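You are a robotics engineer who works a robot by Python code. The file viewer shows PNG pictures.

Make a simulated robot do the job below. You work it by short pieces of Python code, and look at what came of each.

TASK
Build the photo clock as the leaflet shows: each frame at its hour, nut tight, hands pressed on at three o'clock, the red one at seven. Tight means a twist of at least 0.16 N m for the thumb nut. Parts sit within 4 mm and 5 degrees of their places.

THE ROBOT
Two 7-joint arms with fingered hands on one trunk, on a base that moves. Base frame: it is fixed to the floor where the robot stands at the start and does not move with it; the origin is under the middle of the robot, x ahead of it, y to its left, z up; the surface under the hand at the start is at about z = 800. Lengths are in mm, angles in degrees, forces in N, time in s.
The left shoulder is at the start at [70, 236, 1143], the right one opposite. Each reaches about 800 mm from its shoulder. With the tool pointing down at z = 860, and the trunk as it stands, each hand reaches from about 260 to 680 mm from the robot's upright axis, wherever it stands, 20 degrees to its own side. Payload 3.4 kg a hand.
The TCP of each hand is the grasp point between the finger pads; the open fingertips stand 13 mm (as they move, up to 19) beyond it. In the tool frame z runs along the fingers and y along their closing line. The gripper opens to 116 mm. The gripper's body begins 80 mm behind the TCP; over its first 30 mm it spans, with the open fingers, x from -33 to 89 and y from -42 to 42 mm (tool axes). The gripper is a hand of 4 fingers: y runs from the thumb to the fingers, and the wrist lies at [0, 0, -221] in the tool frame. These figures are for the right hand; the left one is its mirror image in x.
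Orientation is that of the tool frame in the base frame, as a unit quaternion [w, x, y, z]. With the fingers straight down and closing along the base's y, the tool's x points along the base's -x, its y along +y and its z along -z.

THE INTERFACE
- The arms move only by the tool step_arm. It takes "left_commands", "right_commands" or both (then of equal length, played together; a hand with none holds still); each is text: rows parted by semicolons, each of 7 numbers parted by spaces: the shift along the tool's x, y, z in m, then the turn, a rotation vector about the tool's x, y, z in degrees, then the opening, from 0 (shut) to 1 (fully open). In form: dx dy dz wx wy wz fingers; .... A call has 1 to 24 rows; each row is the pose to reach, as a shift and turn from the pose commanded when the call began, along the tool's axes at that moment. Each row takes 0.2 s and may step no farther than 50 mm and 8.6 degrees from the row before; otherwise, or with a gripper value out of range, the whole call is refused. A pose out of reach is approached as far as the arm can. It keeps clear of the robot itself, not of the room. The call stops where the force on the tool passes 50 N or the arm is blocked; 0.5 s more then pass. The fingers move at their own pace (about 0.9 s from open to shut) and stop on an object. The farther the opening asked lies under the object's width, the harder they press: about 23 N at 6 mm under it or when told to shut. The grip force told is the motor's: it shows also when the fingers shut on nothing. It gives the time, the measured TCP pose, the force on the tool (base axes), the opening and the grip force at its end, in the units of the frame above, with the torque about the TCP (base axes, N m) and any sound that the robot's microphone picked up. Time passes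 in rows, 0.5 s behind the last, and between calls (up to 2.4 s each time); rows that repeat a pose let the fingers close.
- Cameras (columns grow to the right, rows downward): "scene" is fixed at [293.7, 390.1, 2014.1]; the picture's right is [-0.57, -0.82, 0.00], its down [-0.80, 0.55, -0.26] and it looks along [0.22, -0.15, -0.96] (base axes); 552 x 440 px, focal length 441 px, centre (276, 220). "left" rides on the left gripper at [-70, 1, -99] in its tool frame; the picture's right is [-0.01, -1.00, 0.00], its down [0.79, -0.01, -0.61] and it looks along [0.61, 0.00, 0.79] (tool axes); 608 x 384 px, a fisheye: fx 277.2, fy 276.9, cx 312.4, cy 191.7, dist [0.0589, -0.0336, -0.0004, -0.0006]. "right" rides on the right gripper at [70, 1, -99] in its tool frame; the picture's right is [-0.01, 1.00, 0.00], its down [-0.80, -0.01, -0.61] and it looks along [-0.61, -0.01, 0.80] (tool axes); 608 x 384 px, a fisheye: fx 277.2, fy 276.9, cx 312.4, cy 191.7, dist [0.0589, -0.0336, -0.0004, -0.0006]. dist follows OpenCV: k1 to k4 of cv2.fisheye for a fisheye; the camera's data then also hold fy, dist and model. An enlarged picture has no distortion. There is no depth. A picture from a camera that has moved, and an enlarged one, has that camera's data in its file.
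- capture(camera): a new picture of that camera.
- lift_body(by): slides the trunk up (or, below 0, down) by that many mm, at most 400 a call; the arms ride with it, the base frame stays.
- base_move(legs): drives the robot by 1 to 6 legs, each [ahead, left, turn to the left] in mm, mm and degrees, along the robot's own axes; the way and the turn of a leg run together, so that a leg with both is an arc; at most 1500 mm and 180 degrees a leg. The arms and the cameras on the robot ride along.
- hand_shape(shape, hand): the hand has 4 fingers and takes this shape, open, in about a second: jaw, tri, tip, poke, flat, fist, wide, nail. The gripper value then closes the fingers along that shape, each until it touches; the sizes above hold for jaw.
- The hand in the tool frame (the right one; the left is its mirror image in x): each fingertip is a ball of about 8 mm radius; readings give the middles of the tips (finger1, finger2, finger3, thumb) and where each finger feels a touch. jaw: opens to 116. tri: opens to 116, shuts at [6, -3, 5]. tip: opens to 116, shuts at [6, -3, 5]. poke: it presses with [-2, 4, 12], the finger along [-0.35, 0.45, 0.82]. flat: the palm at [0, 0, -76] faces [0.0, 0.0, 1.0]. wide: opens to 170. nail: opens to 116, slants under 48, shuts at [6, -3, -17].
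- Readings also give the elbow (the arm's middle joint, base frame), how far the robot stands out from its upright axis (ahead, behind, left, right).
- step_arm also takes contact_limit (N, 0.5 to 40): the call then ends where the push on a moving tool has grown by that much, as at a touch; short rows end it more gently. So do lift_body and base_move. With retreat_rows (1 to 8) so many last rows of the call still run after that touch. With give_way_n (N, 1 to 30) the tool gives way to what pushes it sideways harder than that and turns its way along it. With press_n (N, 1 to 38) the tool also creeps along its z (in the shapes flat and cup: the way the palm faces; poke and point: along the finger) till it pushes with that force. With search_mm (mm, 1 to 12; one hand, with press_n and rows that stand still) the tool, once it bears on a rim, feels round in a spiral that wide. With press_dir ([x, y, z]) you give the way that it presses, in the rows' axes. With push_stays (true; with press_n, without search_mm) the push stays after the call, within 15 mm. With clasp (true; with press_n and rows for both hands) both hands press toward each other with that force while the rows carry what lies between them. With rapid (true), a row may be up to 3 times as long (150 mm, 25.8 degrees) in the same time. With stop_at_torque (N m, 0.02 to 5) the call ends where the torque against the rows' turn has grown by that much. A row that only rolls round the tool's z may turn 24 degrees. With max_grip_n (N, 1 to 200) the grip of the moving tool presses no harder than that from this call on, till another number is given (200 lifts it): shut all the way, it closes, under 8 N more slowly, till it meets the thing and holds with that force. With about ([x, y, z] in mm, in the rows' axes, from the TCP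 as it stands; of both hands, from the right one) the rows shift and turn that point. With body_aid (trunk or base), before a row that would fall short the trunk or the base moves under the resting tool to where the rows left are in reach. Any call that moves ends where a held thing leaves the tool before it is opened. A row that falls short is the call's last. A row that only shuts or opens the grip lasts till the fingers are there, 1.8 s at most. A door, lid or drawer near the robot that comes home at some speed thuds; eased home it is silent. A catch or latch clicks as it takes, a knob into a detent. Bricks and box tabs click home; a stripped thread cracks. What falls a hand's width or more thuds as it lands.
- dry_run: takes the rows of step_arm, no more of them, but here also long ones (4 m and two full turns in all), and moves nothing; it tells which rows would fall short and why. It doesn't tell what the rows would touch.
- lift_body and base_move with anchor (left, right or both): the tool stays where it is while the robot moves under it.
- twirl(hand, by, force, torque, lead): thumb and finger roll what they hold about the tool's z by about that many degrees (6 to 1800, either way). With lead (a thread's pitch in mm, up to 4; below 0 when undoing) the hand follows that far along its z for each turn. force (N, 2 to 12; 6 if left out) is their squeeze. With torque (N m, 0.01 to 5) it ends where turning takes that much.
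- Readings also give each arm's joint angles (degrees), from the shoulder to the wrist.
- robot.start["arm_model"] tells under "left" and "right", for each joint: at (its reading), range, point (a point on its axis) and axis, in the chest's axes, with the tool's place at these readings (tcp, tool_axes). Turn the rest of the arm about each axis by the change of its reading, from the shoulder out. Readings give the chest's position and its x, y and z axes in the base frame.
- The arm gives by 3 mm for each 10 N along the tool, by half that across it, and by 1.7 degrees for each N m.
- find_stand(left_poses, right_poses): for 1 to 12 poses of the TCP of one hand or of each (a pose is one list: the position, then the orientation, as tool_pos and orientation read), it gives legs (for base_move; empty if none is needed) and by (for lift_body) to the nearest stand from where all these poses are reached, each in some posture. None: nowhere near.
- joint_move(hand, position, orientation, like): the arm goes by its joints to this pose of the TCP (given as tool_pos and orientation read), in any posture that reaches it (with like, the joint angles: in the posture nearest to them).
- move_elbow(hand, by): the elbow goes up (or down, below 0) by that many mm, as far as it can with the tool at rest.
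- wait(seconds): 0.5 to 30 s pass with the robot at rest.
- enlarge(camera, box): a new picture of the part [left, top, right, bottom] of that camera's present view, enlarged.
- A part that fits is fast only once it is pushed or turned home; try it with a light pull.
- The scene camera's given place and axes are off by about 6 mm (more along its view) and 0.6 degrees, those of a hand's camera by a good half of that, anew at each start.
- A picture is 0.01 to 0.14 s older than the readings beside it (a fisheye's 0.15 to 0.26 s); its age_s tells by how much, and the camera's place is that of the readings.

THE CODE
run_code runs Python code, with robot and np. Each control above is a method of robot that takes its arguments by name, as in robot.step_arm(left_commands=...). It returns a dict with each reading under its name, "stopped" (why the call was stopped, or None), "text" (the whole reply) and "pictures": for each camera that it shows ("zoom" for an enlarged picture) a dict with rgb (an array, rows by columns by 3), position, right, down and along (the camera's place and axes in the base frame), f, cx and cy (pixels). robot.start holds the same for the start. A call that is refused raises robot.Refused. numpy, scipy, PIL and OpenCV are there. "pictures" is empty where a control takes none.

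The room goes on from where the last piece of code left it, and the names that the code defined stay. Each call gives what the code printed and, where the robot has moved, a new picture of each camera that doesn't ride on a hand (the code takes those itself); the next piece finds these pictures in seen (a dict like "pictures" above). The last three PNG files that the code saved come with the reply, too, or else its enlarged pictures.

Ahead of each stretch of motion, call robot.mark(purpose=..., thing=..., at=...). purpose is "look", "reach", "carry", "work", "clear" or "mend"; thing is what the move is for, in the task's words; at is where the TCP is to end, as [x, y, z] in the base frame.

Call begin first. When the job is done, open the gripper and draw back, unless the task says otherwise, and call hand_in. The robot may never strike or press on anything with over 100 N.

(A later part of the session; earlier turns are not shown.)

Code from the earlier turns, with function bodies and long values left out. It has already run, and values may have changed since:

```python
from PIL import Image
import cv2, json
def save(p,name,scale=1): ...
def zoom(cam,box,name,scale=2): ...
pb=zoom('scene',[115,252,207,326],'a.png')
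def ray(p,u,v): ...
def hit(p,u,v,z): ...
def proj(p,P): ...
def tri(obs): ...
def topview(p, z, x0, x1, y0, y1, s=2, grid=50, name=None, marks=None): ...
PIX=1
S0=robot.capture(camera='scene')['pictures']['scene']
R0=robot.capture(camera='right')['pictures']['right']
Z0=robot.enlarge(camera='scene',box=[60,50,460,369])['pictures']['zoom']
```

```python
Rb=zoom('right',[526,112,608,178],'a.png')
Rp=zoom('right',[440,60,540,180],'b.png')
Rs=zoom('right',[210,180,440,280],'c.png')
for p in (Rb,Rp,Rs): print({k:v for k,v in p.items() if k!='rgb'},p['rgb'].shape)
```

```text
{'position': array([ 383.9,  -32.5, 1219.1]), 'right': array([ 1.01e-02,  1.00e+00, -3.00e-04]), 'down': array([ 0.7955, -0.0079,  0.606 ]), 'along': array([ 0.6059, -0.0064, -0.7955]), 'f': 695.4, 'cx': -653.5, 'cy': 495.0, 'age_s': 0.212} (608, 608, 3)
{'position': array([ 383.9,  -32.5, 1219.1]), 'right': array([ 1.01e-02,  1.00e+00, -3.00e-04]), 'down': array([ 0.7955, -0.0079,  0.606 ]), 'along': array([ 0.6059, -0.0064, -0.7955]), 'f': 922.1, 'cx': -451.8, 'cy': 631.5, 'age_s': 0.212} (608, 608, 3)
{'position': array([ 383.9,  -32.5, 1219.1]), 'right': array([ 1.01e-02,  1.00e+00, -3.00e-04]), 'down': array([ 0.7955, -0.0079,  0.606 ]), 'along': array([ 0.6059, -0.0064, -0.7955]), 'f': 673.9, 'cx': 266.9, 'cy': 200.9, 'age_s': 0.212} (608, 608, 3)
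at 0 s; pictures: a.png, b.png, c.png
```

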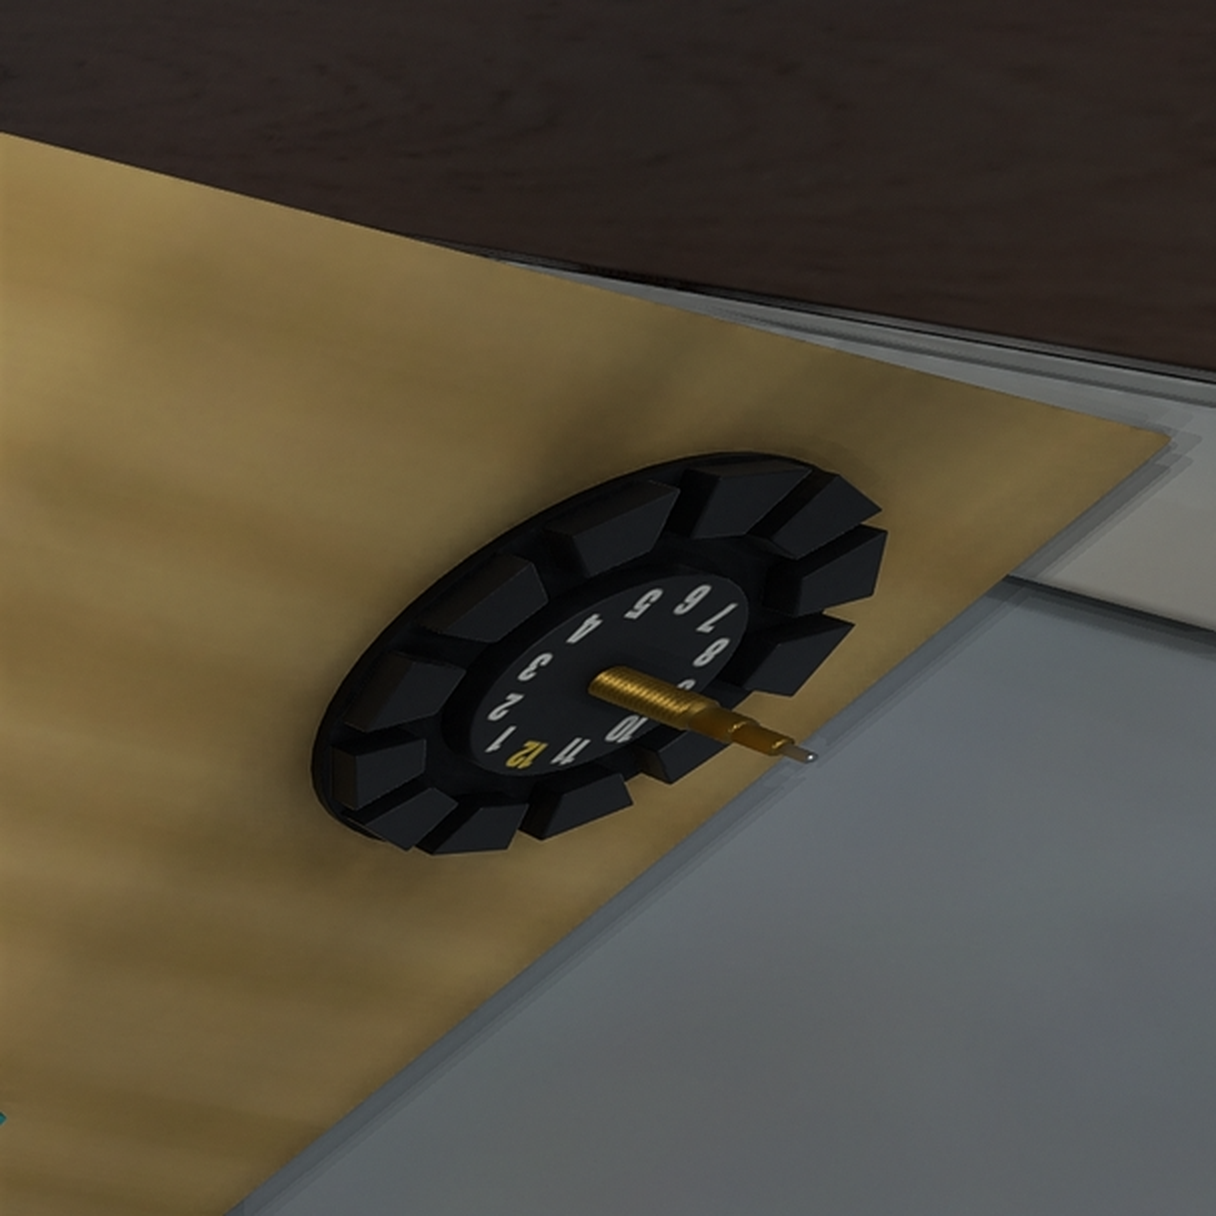

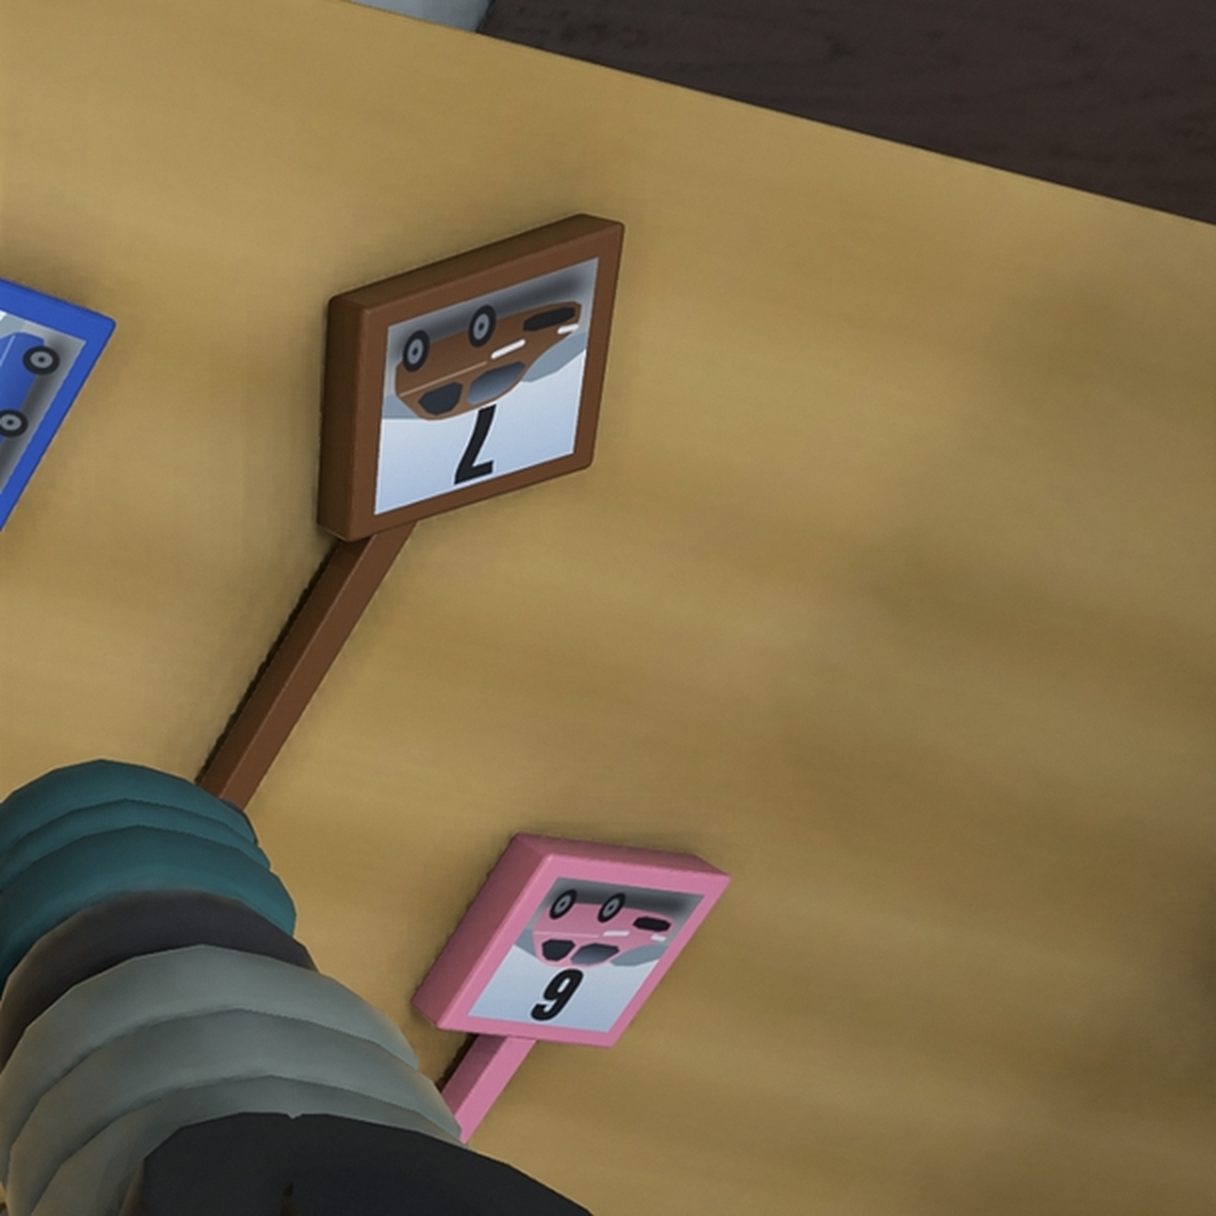

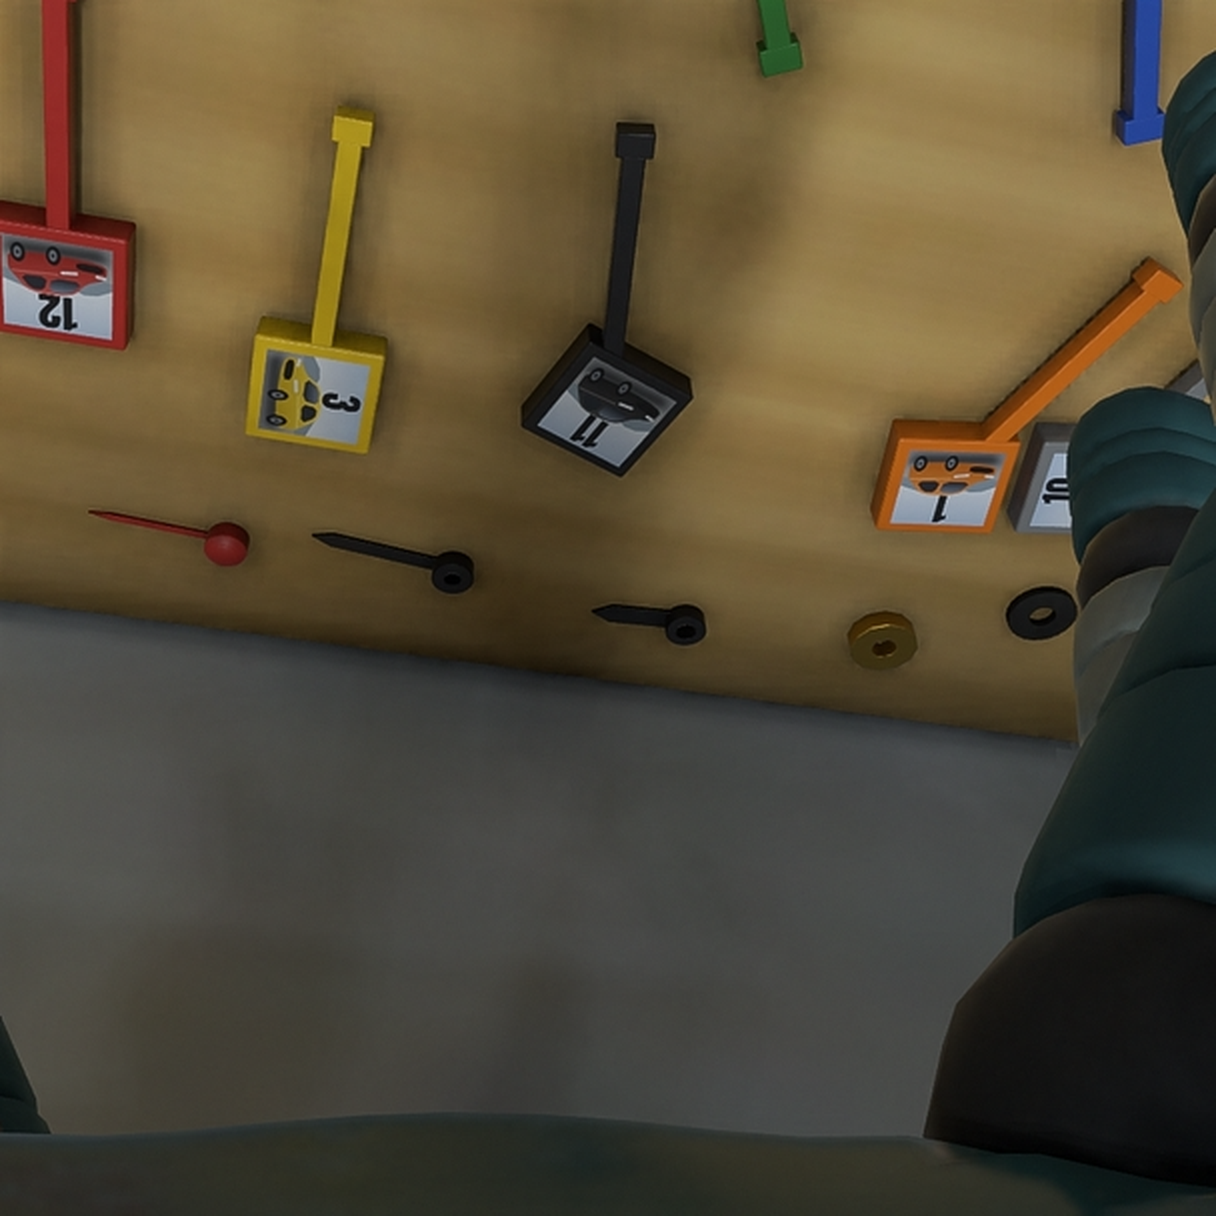

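```python
for n,a,b in [('tip',(481,437),(810,757)),('spindle foot',(543,467),(604,683)),('12',(502,357),(526,754)),('6',(582,572),(692,600)),('3',(650,415),(535,665)),('1',(562,346),(500,738)),('8',(466,559),(709,652))]:
    X,e=tri([(pb,a[0]/2,a[1]/2),(Rb,b[0]/2,b[1]/2)]); print(n,X.round(1),np.round(e,1))
Rl=zoom('right',[480,290,608,384],'a.png')
Sl=zoom('scene',[40,90,180,210],'b.png')
Rl2=zoom('right',[0,240,128,384],'c.png')
```

```text
tip [579.6 576.3 858.9] [0.1 0.1]
spindle foot [580.1 576.5 805.6] [1.3 1.3]
12 [606.3 571.6 805.5] [0.4 0.4]
6 [553.7 581.4 805.3] [0.4 0.4]
3 [575.3 550.5 805. ] [0. 0.]
1 [600.6 559.  805.2] [0.3 0.3]
8 [571.1 601.7 805.1] [0.3 0.3]
at 0 s; pictures: a.png, b.png, c.png
```

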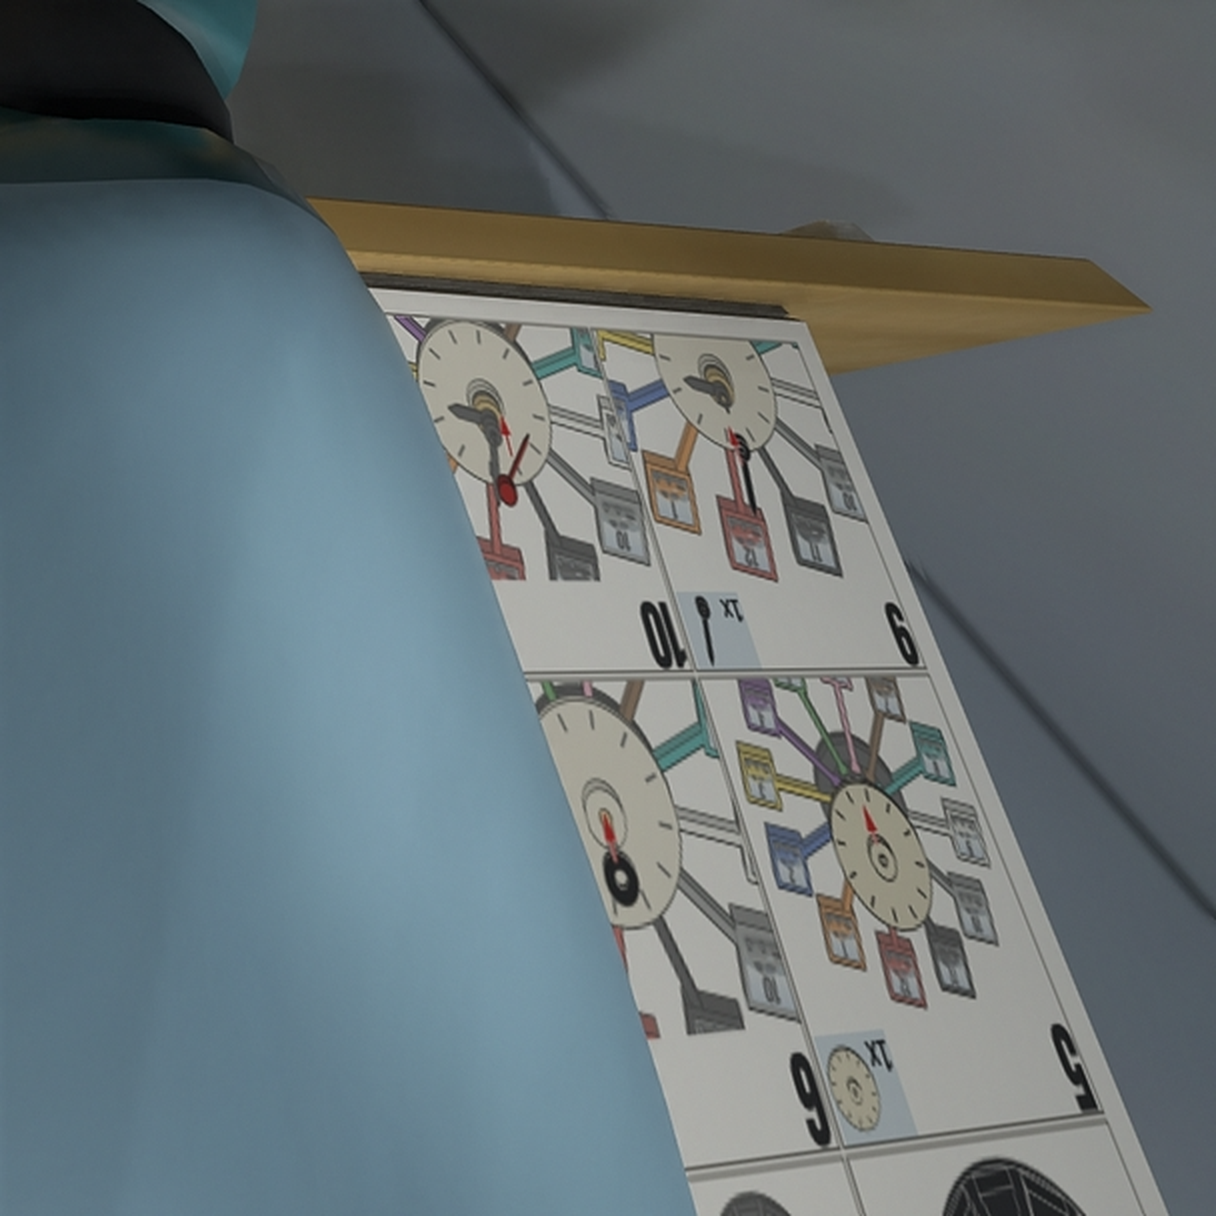

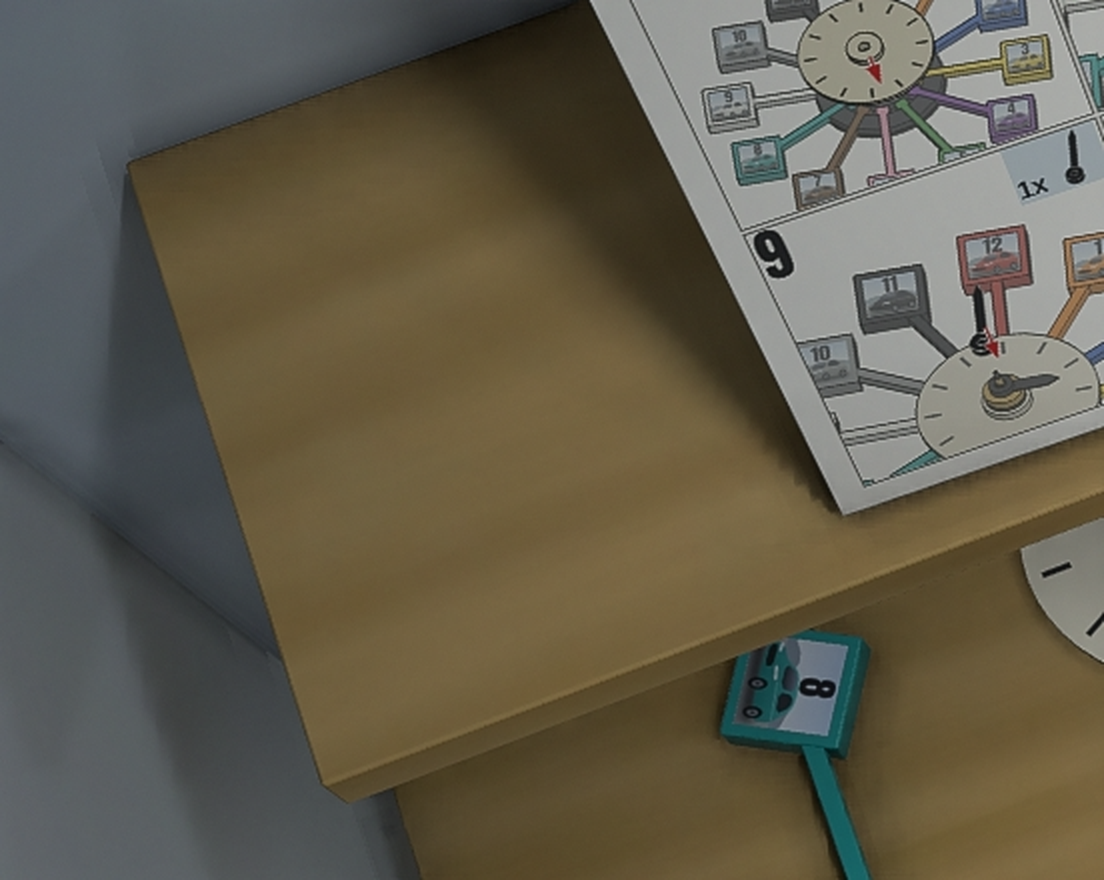

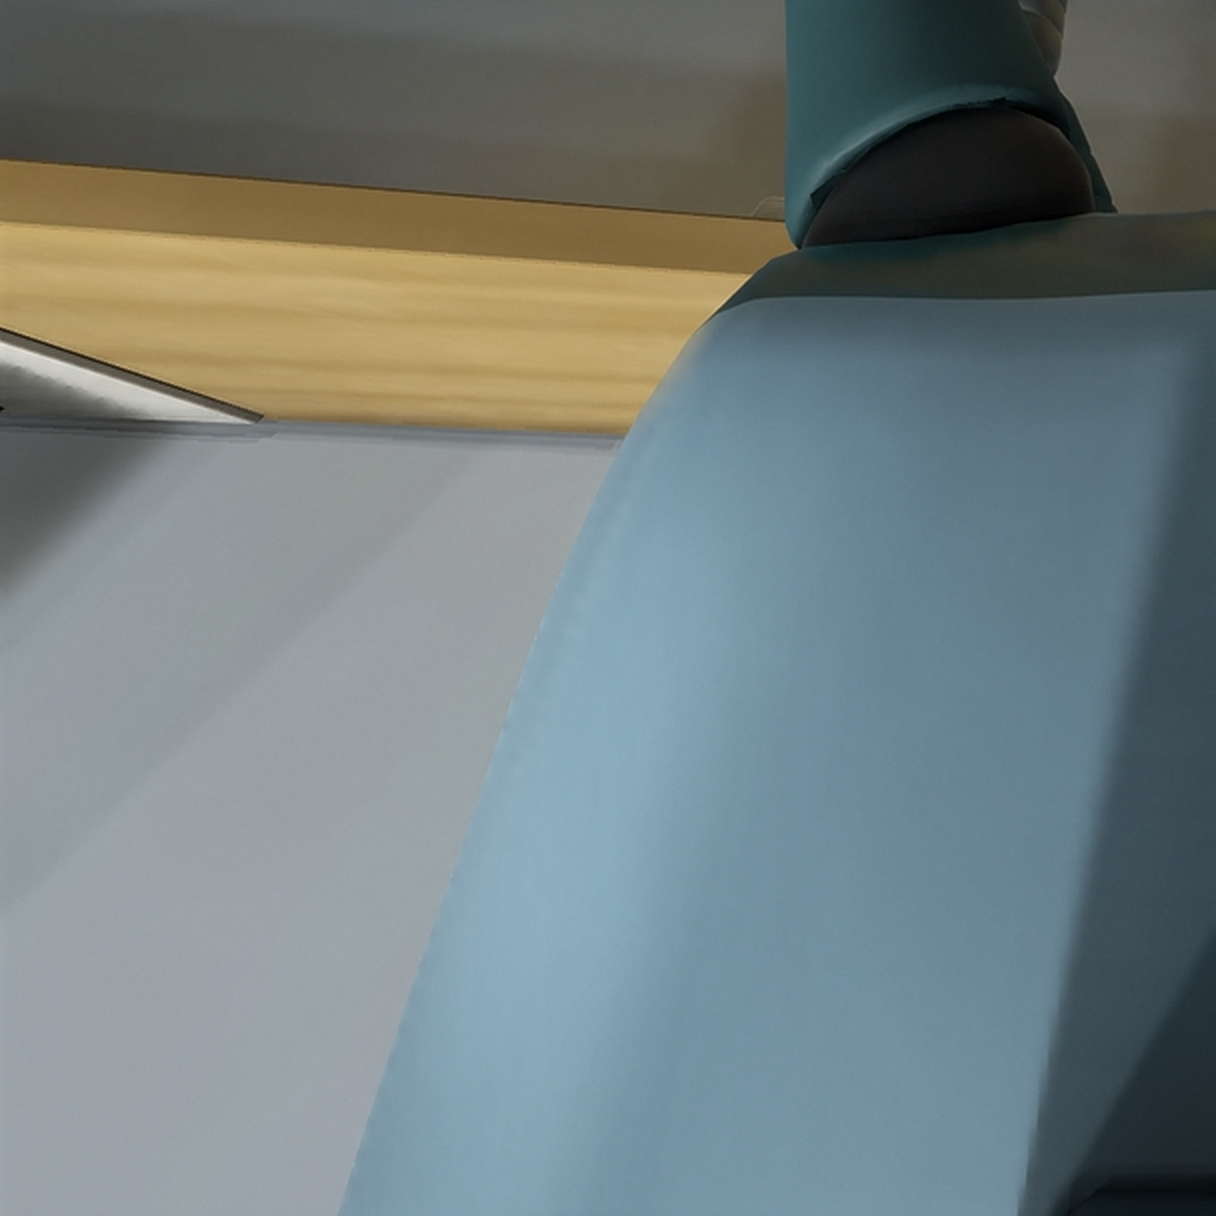

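```python
for n,a,b in [('shelf top corner',(323,785),(1151,310)),('shelf bottom corner',(350,803),(1089,260)),('leaflet corner',(843,515),(806,322))]:
    X,e=tri([(Sl,a[0]/2,a[1]/2),(Rl,b[0]/2,b[1]/2)]); print(n,X.round(1),np.round(e,1))
print('shelf back corner',hit(Sl,128/2,162/2,1140))
print('desk corner', hit(Rb,1171/2,440/2,797), hit(Rb,0,132/2,797), hit(Rb,226/2,1216/2,797))
print('desk back', hit(Rs,0,602/2,797), hit(Rs,1075/2,742/2,797))
zoom('scene',[0,190,314,440],'a.png')
zoom('scene',[270,215,552,440],'b.png')
zoom('left',[0,0,300,300],'c.png')
```

```text
shelf top corner [ 766.8  566.1 1137.5] [1. 1.]
shelf bottom corner [ 766.3  565.7 1120.8] [0.8 0.8]
leaflet corner [ 751.7  401.8 1144. ] [1.2 1.2]
shelf back corner [ 973.05945409  522.23262763 1140.        ]
desk corner [509.96182169 692.31441707 797.        ] [428.88000794 306.08814522 797.        ] [835.62305183 630.0201144  797.        ]
desk back [ 814.79377849 -274.03478619  797.        ] [916.40163483 225.72128084 797.        ]
at 0 s; pictures: a.png, b.png, c.png
```

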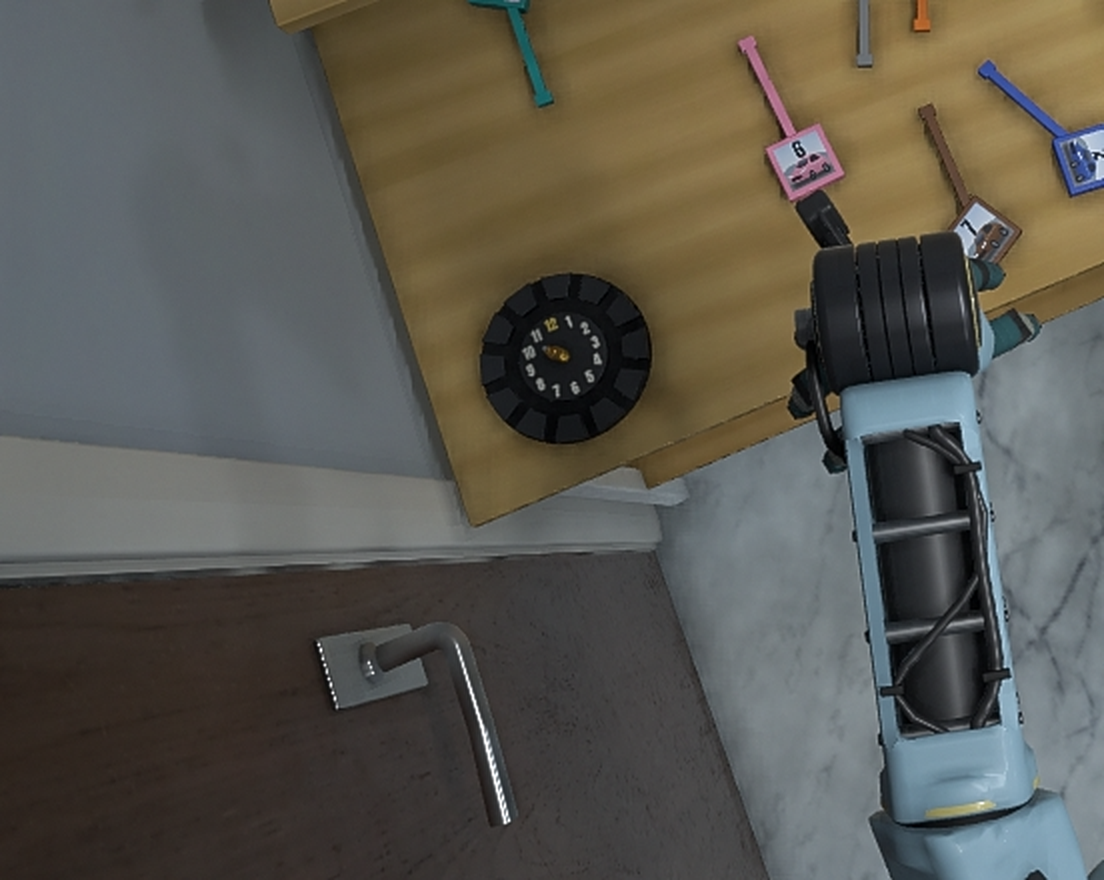

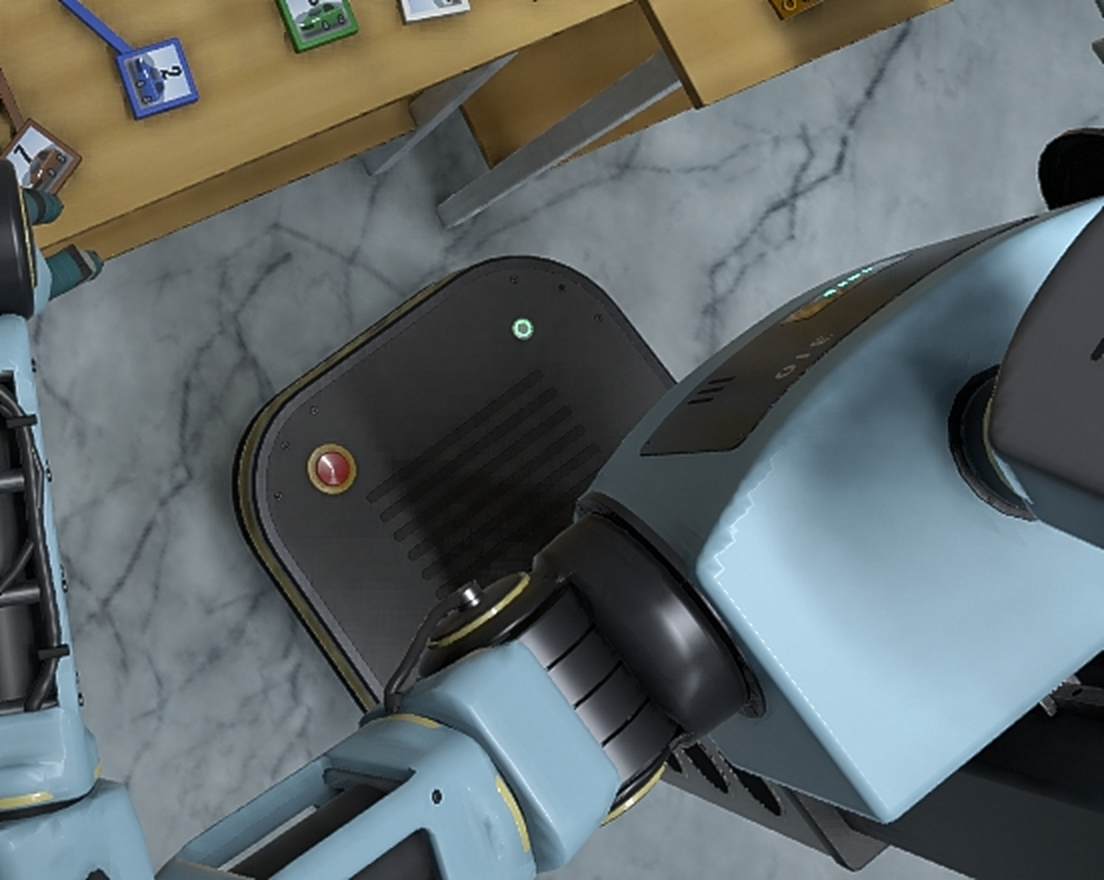

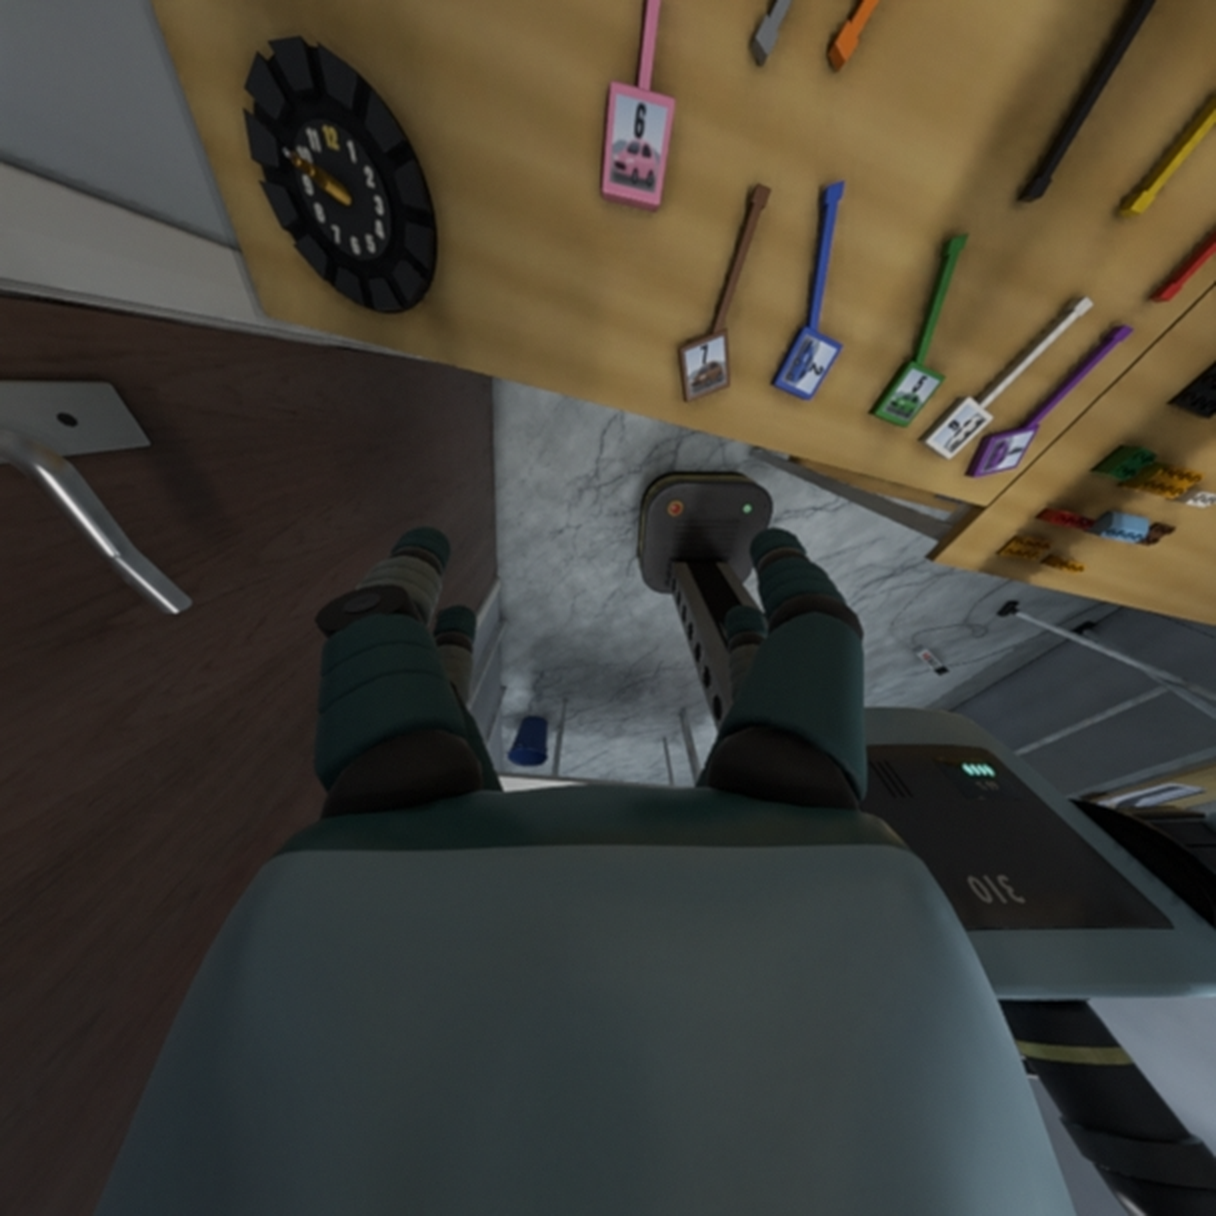

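```python
Sa=robot.enlarge(camera='scene',box=[0,190,314,440])['pictures']['zoom']
Sb=robot.enlarge(camera='scene',box=[270,215,552,440])['pictures']['zoom']
La=robot.enlarge(camera='left',box=[0,0,300,300])['pictures']['zoom']
ang=np.degrees(np.arctan2(509.96-428.88,692.31-306.09)); print(ang, np.degrees(np.arctan2(916.4-814.8,225.7+274.0)), np.degrees(np.arctan2(692.3-630,835.6-510)))
DA=np.radians(-11.5)
U=np.array([np.cos(DA),np.sin(DA),0]);V=np.array([-np.sin(DA),np.cos(DA),0]);Zz=np.array([0,0,1.])
def uvz(P): P=np.asarray(P,float); return np.array([P[:2]@U[:2],P[:2]@V[:2],P[2] if len(P)>2 else 0])
def xyz(u,v,z): return u*U+v*V+z*Zz
for n,a,b in [('handle end',(503,823),(181,607)),('plate hole',(425,668),(66,419)),('plate corner',(428,686),(150,445)),('desk corner',(475,527),(268,317)),('estop',None,None)]:
    if a is None: continue
    X,e=tri([(Sa,a[0]/2,a[1]/2),(La,b[0]/2,b[1]/2)]); print(n,X.round(1),uvz(X).round(1),np.round(e,1))
X,e=tri([(Sb,331/2,468/2),(La,675/2,508/2)]); print('estop',X,e)
X,e=tri([(Sb,522/2,328/2),(La,747/2,509/2)]); print('led',X,e)
X,e=tri([(Sb,697/2,107/2),(La,927/2,557/2)]); print('desk2 corner',X,uvz(X),e)
print('door floor', uvz(hit(Sa,657/2,549/2,0)), uvz(hit(Sa,768/2,880/2,0)), uvz(hit(La,493/2,380/2,0)), uvz(hit(La,497/2,575/2,0)))
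print('leg feet', uvz(hit(Sb,372/2,174/2,0)), uvz(hit(Sb,445/2,226/2,0)), uvz(hit(Sa,685/2,500/2,0)))
for z in (0,100,150,200,250,300): print(z,'lower board', uvz(hit(Sa,648/2,488/2,z)).round(), uvz(hit(Sb,415/2,132/2,z)).round(),'robot base', hit(Sb,235/2,480/2,z).round(),hit(Sb,380/2,325/2,z).round(), hit(Sb,600/2,298/2,z).round(), hit(Sb,300/2,625/2,z).round())
```

```text
11.856056464199973 11.492830575885408 10.831998525267922
handle end [ 311.4  711.7 1018.3] [ 163.3  759.5 1018.3] [1.2 1.2]
plate hole [428.5 724.1 973.7] [275.5 795.  973.7] [8.8 8.8]
plate corner [415.  738.7 935.6] [259.4 806.6 935.6] [1.5 1.5]
desk corner [508.6 695.9 807. ] [359.6 783.4 807. ] [2.1 2.1]
estop [138.54661444 122.95202515 221.98227962] [0.05862361676999609, 0.05862361677006932]
led [ 140.19301742 -120.65300183  232.15717874] [0.8912976223646992, 0.89129762236475]
desk2 corner [ 241.6024561  -168.71170602  783.77343504] [ 270.38791977 -117.15698607  783.77343504] [2.208908596022116, 2.208908596022163]
door floor [342.33198341 810.11240558   0.        ] [-64.15834057 817.35399484   0.        ] [324.95338957 819.11317814   0.        ] [-439.94684498  822.74386716    0.        ]
leg feet [383.69541235 -78.24552278   0.        ] [ 294.82188561 -130.01466994    0.        ] [384.48711952 757.43429204   0.        ]
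0 lower board [416. 795.   0.] [ 409. -148.    0.] robot base [170. 187.   0.] [215. -53.   0.] [  95. -283.    0.] [  5. 220.   0.]
100 lower board [406. 778. 100.] [ 399. -118.  100.] robot base [176. 197. 100.] [219. -31. 100.] [ 105. -249.  100.] [ 19. 228. 100.]
150 lower board [401. 769. 150.] [ 394. -104.  150.] robot base [179. 202. 150.] [221. -20. 150.] [ 110. -233.  150.] [ 26. 232. 150.]
200 lower board [396. 760. 200.] [390. -89. 200.] robot base [182. 207. 200.] [223.  -9. 200.] [ 115. -216.  200.] [ 33. 236. 200.]
250 lower board [391. 751. 250.] [385. -74. 250.] robot base [185. 212. 250.] [225.   2. 250.] [ 120. -199.  250.] [ 41. 241. 250.]
300 lower board [386. 743. 300.] [380. -60. 300.] robot base [188. 217. 300.] [227.  13. 300.] [ 125. -182.  300.] [ 48. 245. 300.]
at 0 s; pictures: 027_zoom.png, 028_zoom.png, 029_zoom.png
```

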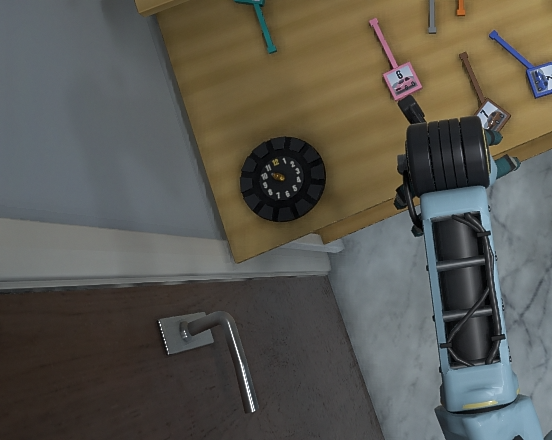

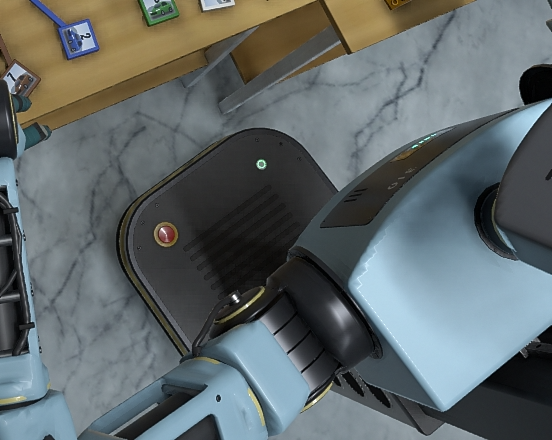

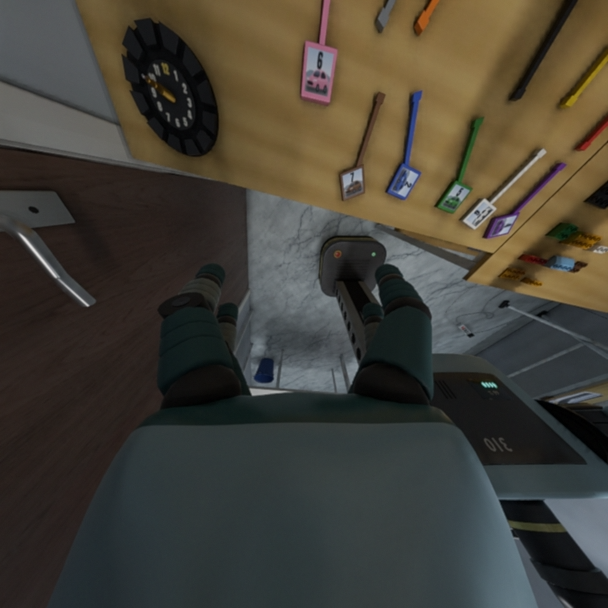

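```python
Rq=zoom('right',[395,50,460,150],'a.png')
Rq2=zoom('right',[405,105,455,155],'b.png')
Sq=zoom('scene',[262,190,354,263],'c.png')
```

```text
at 0 s; pictures: a.png, b.png, c.png
```

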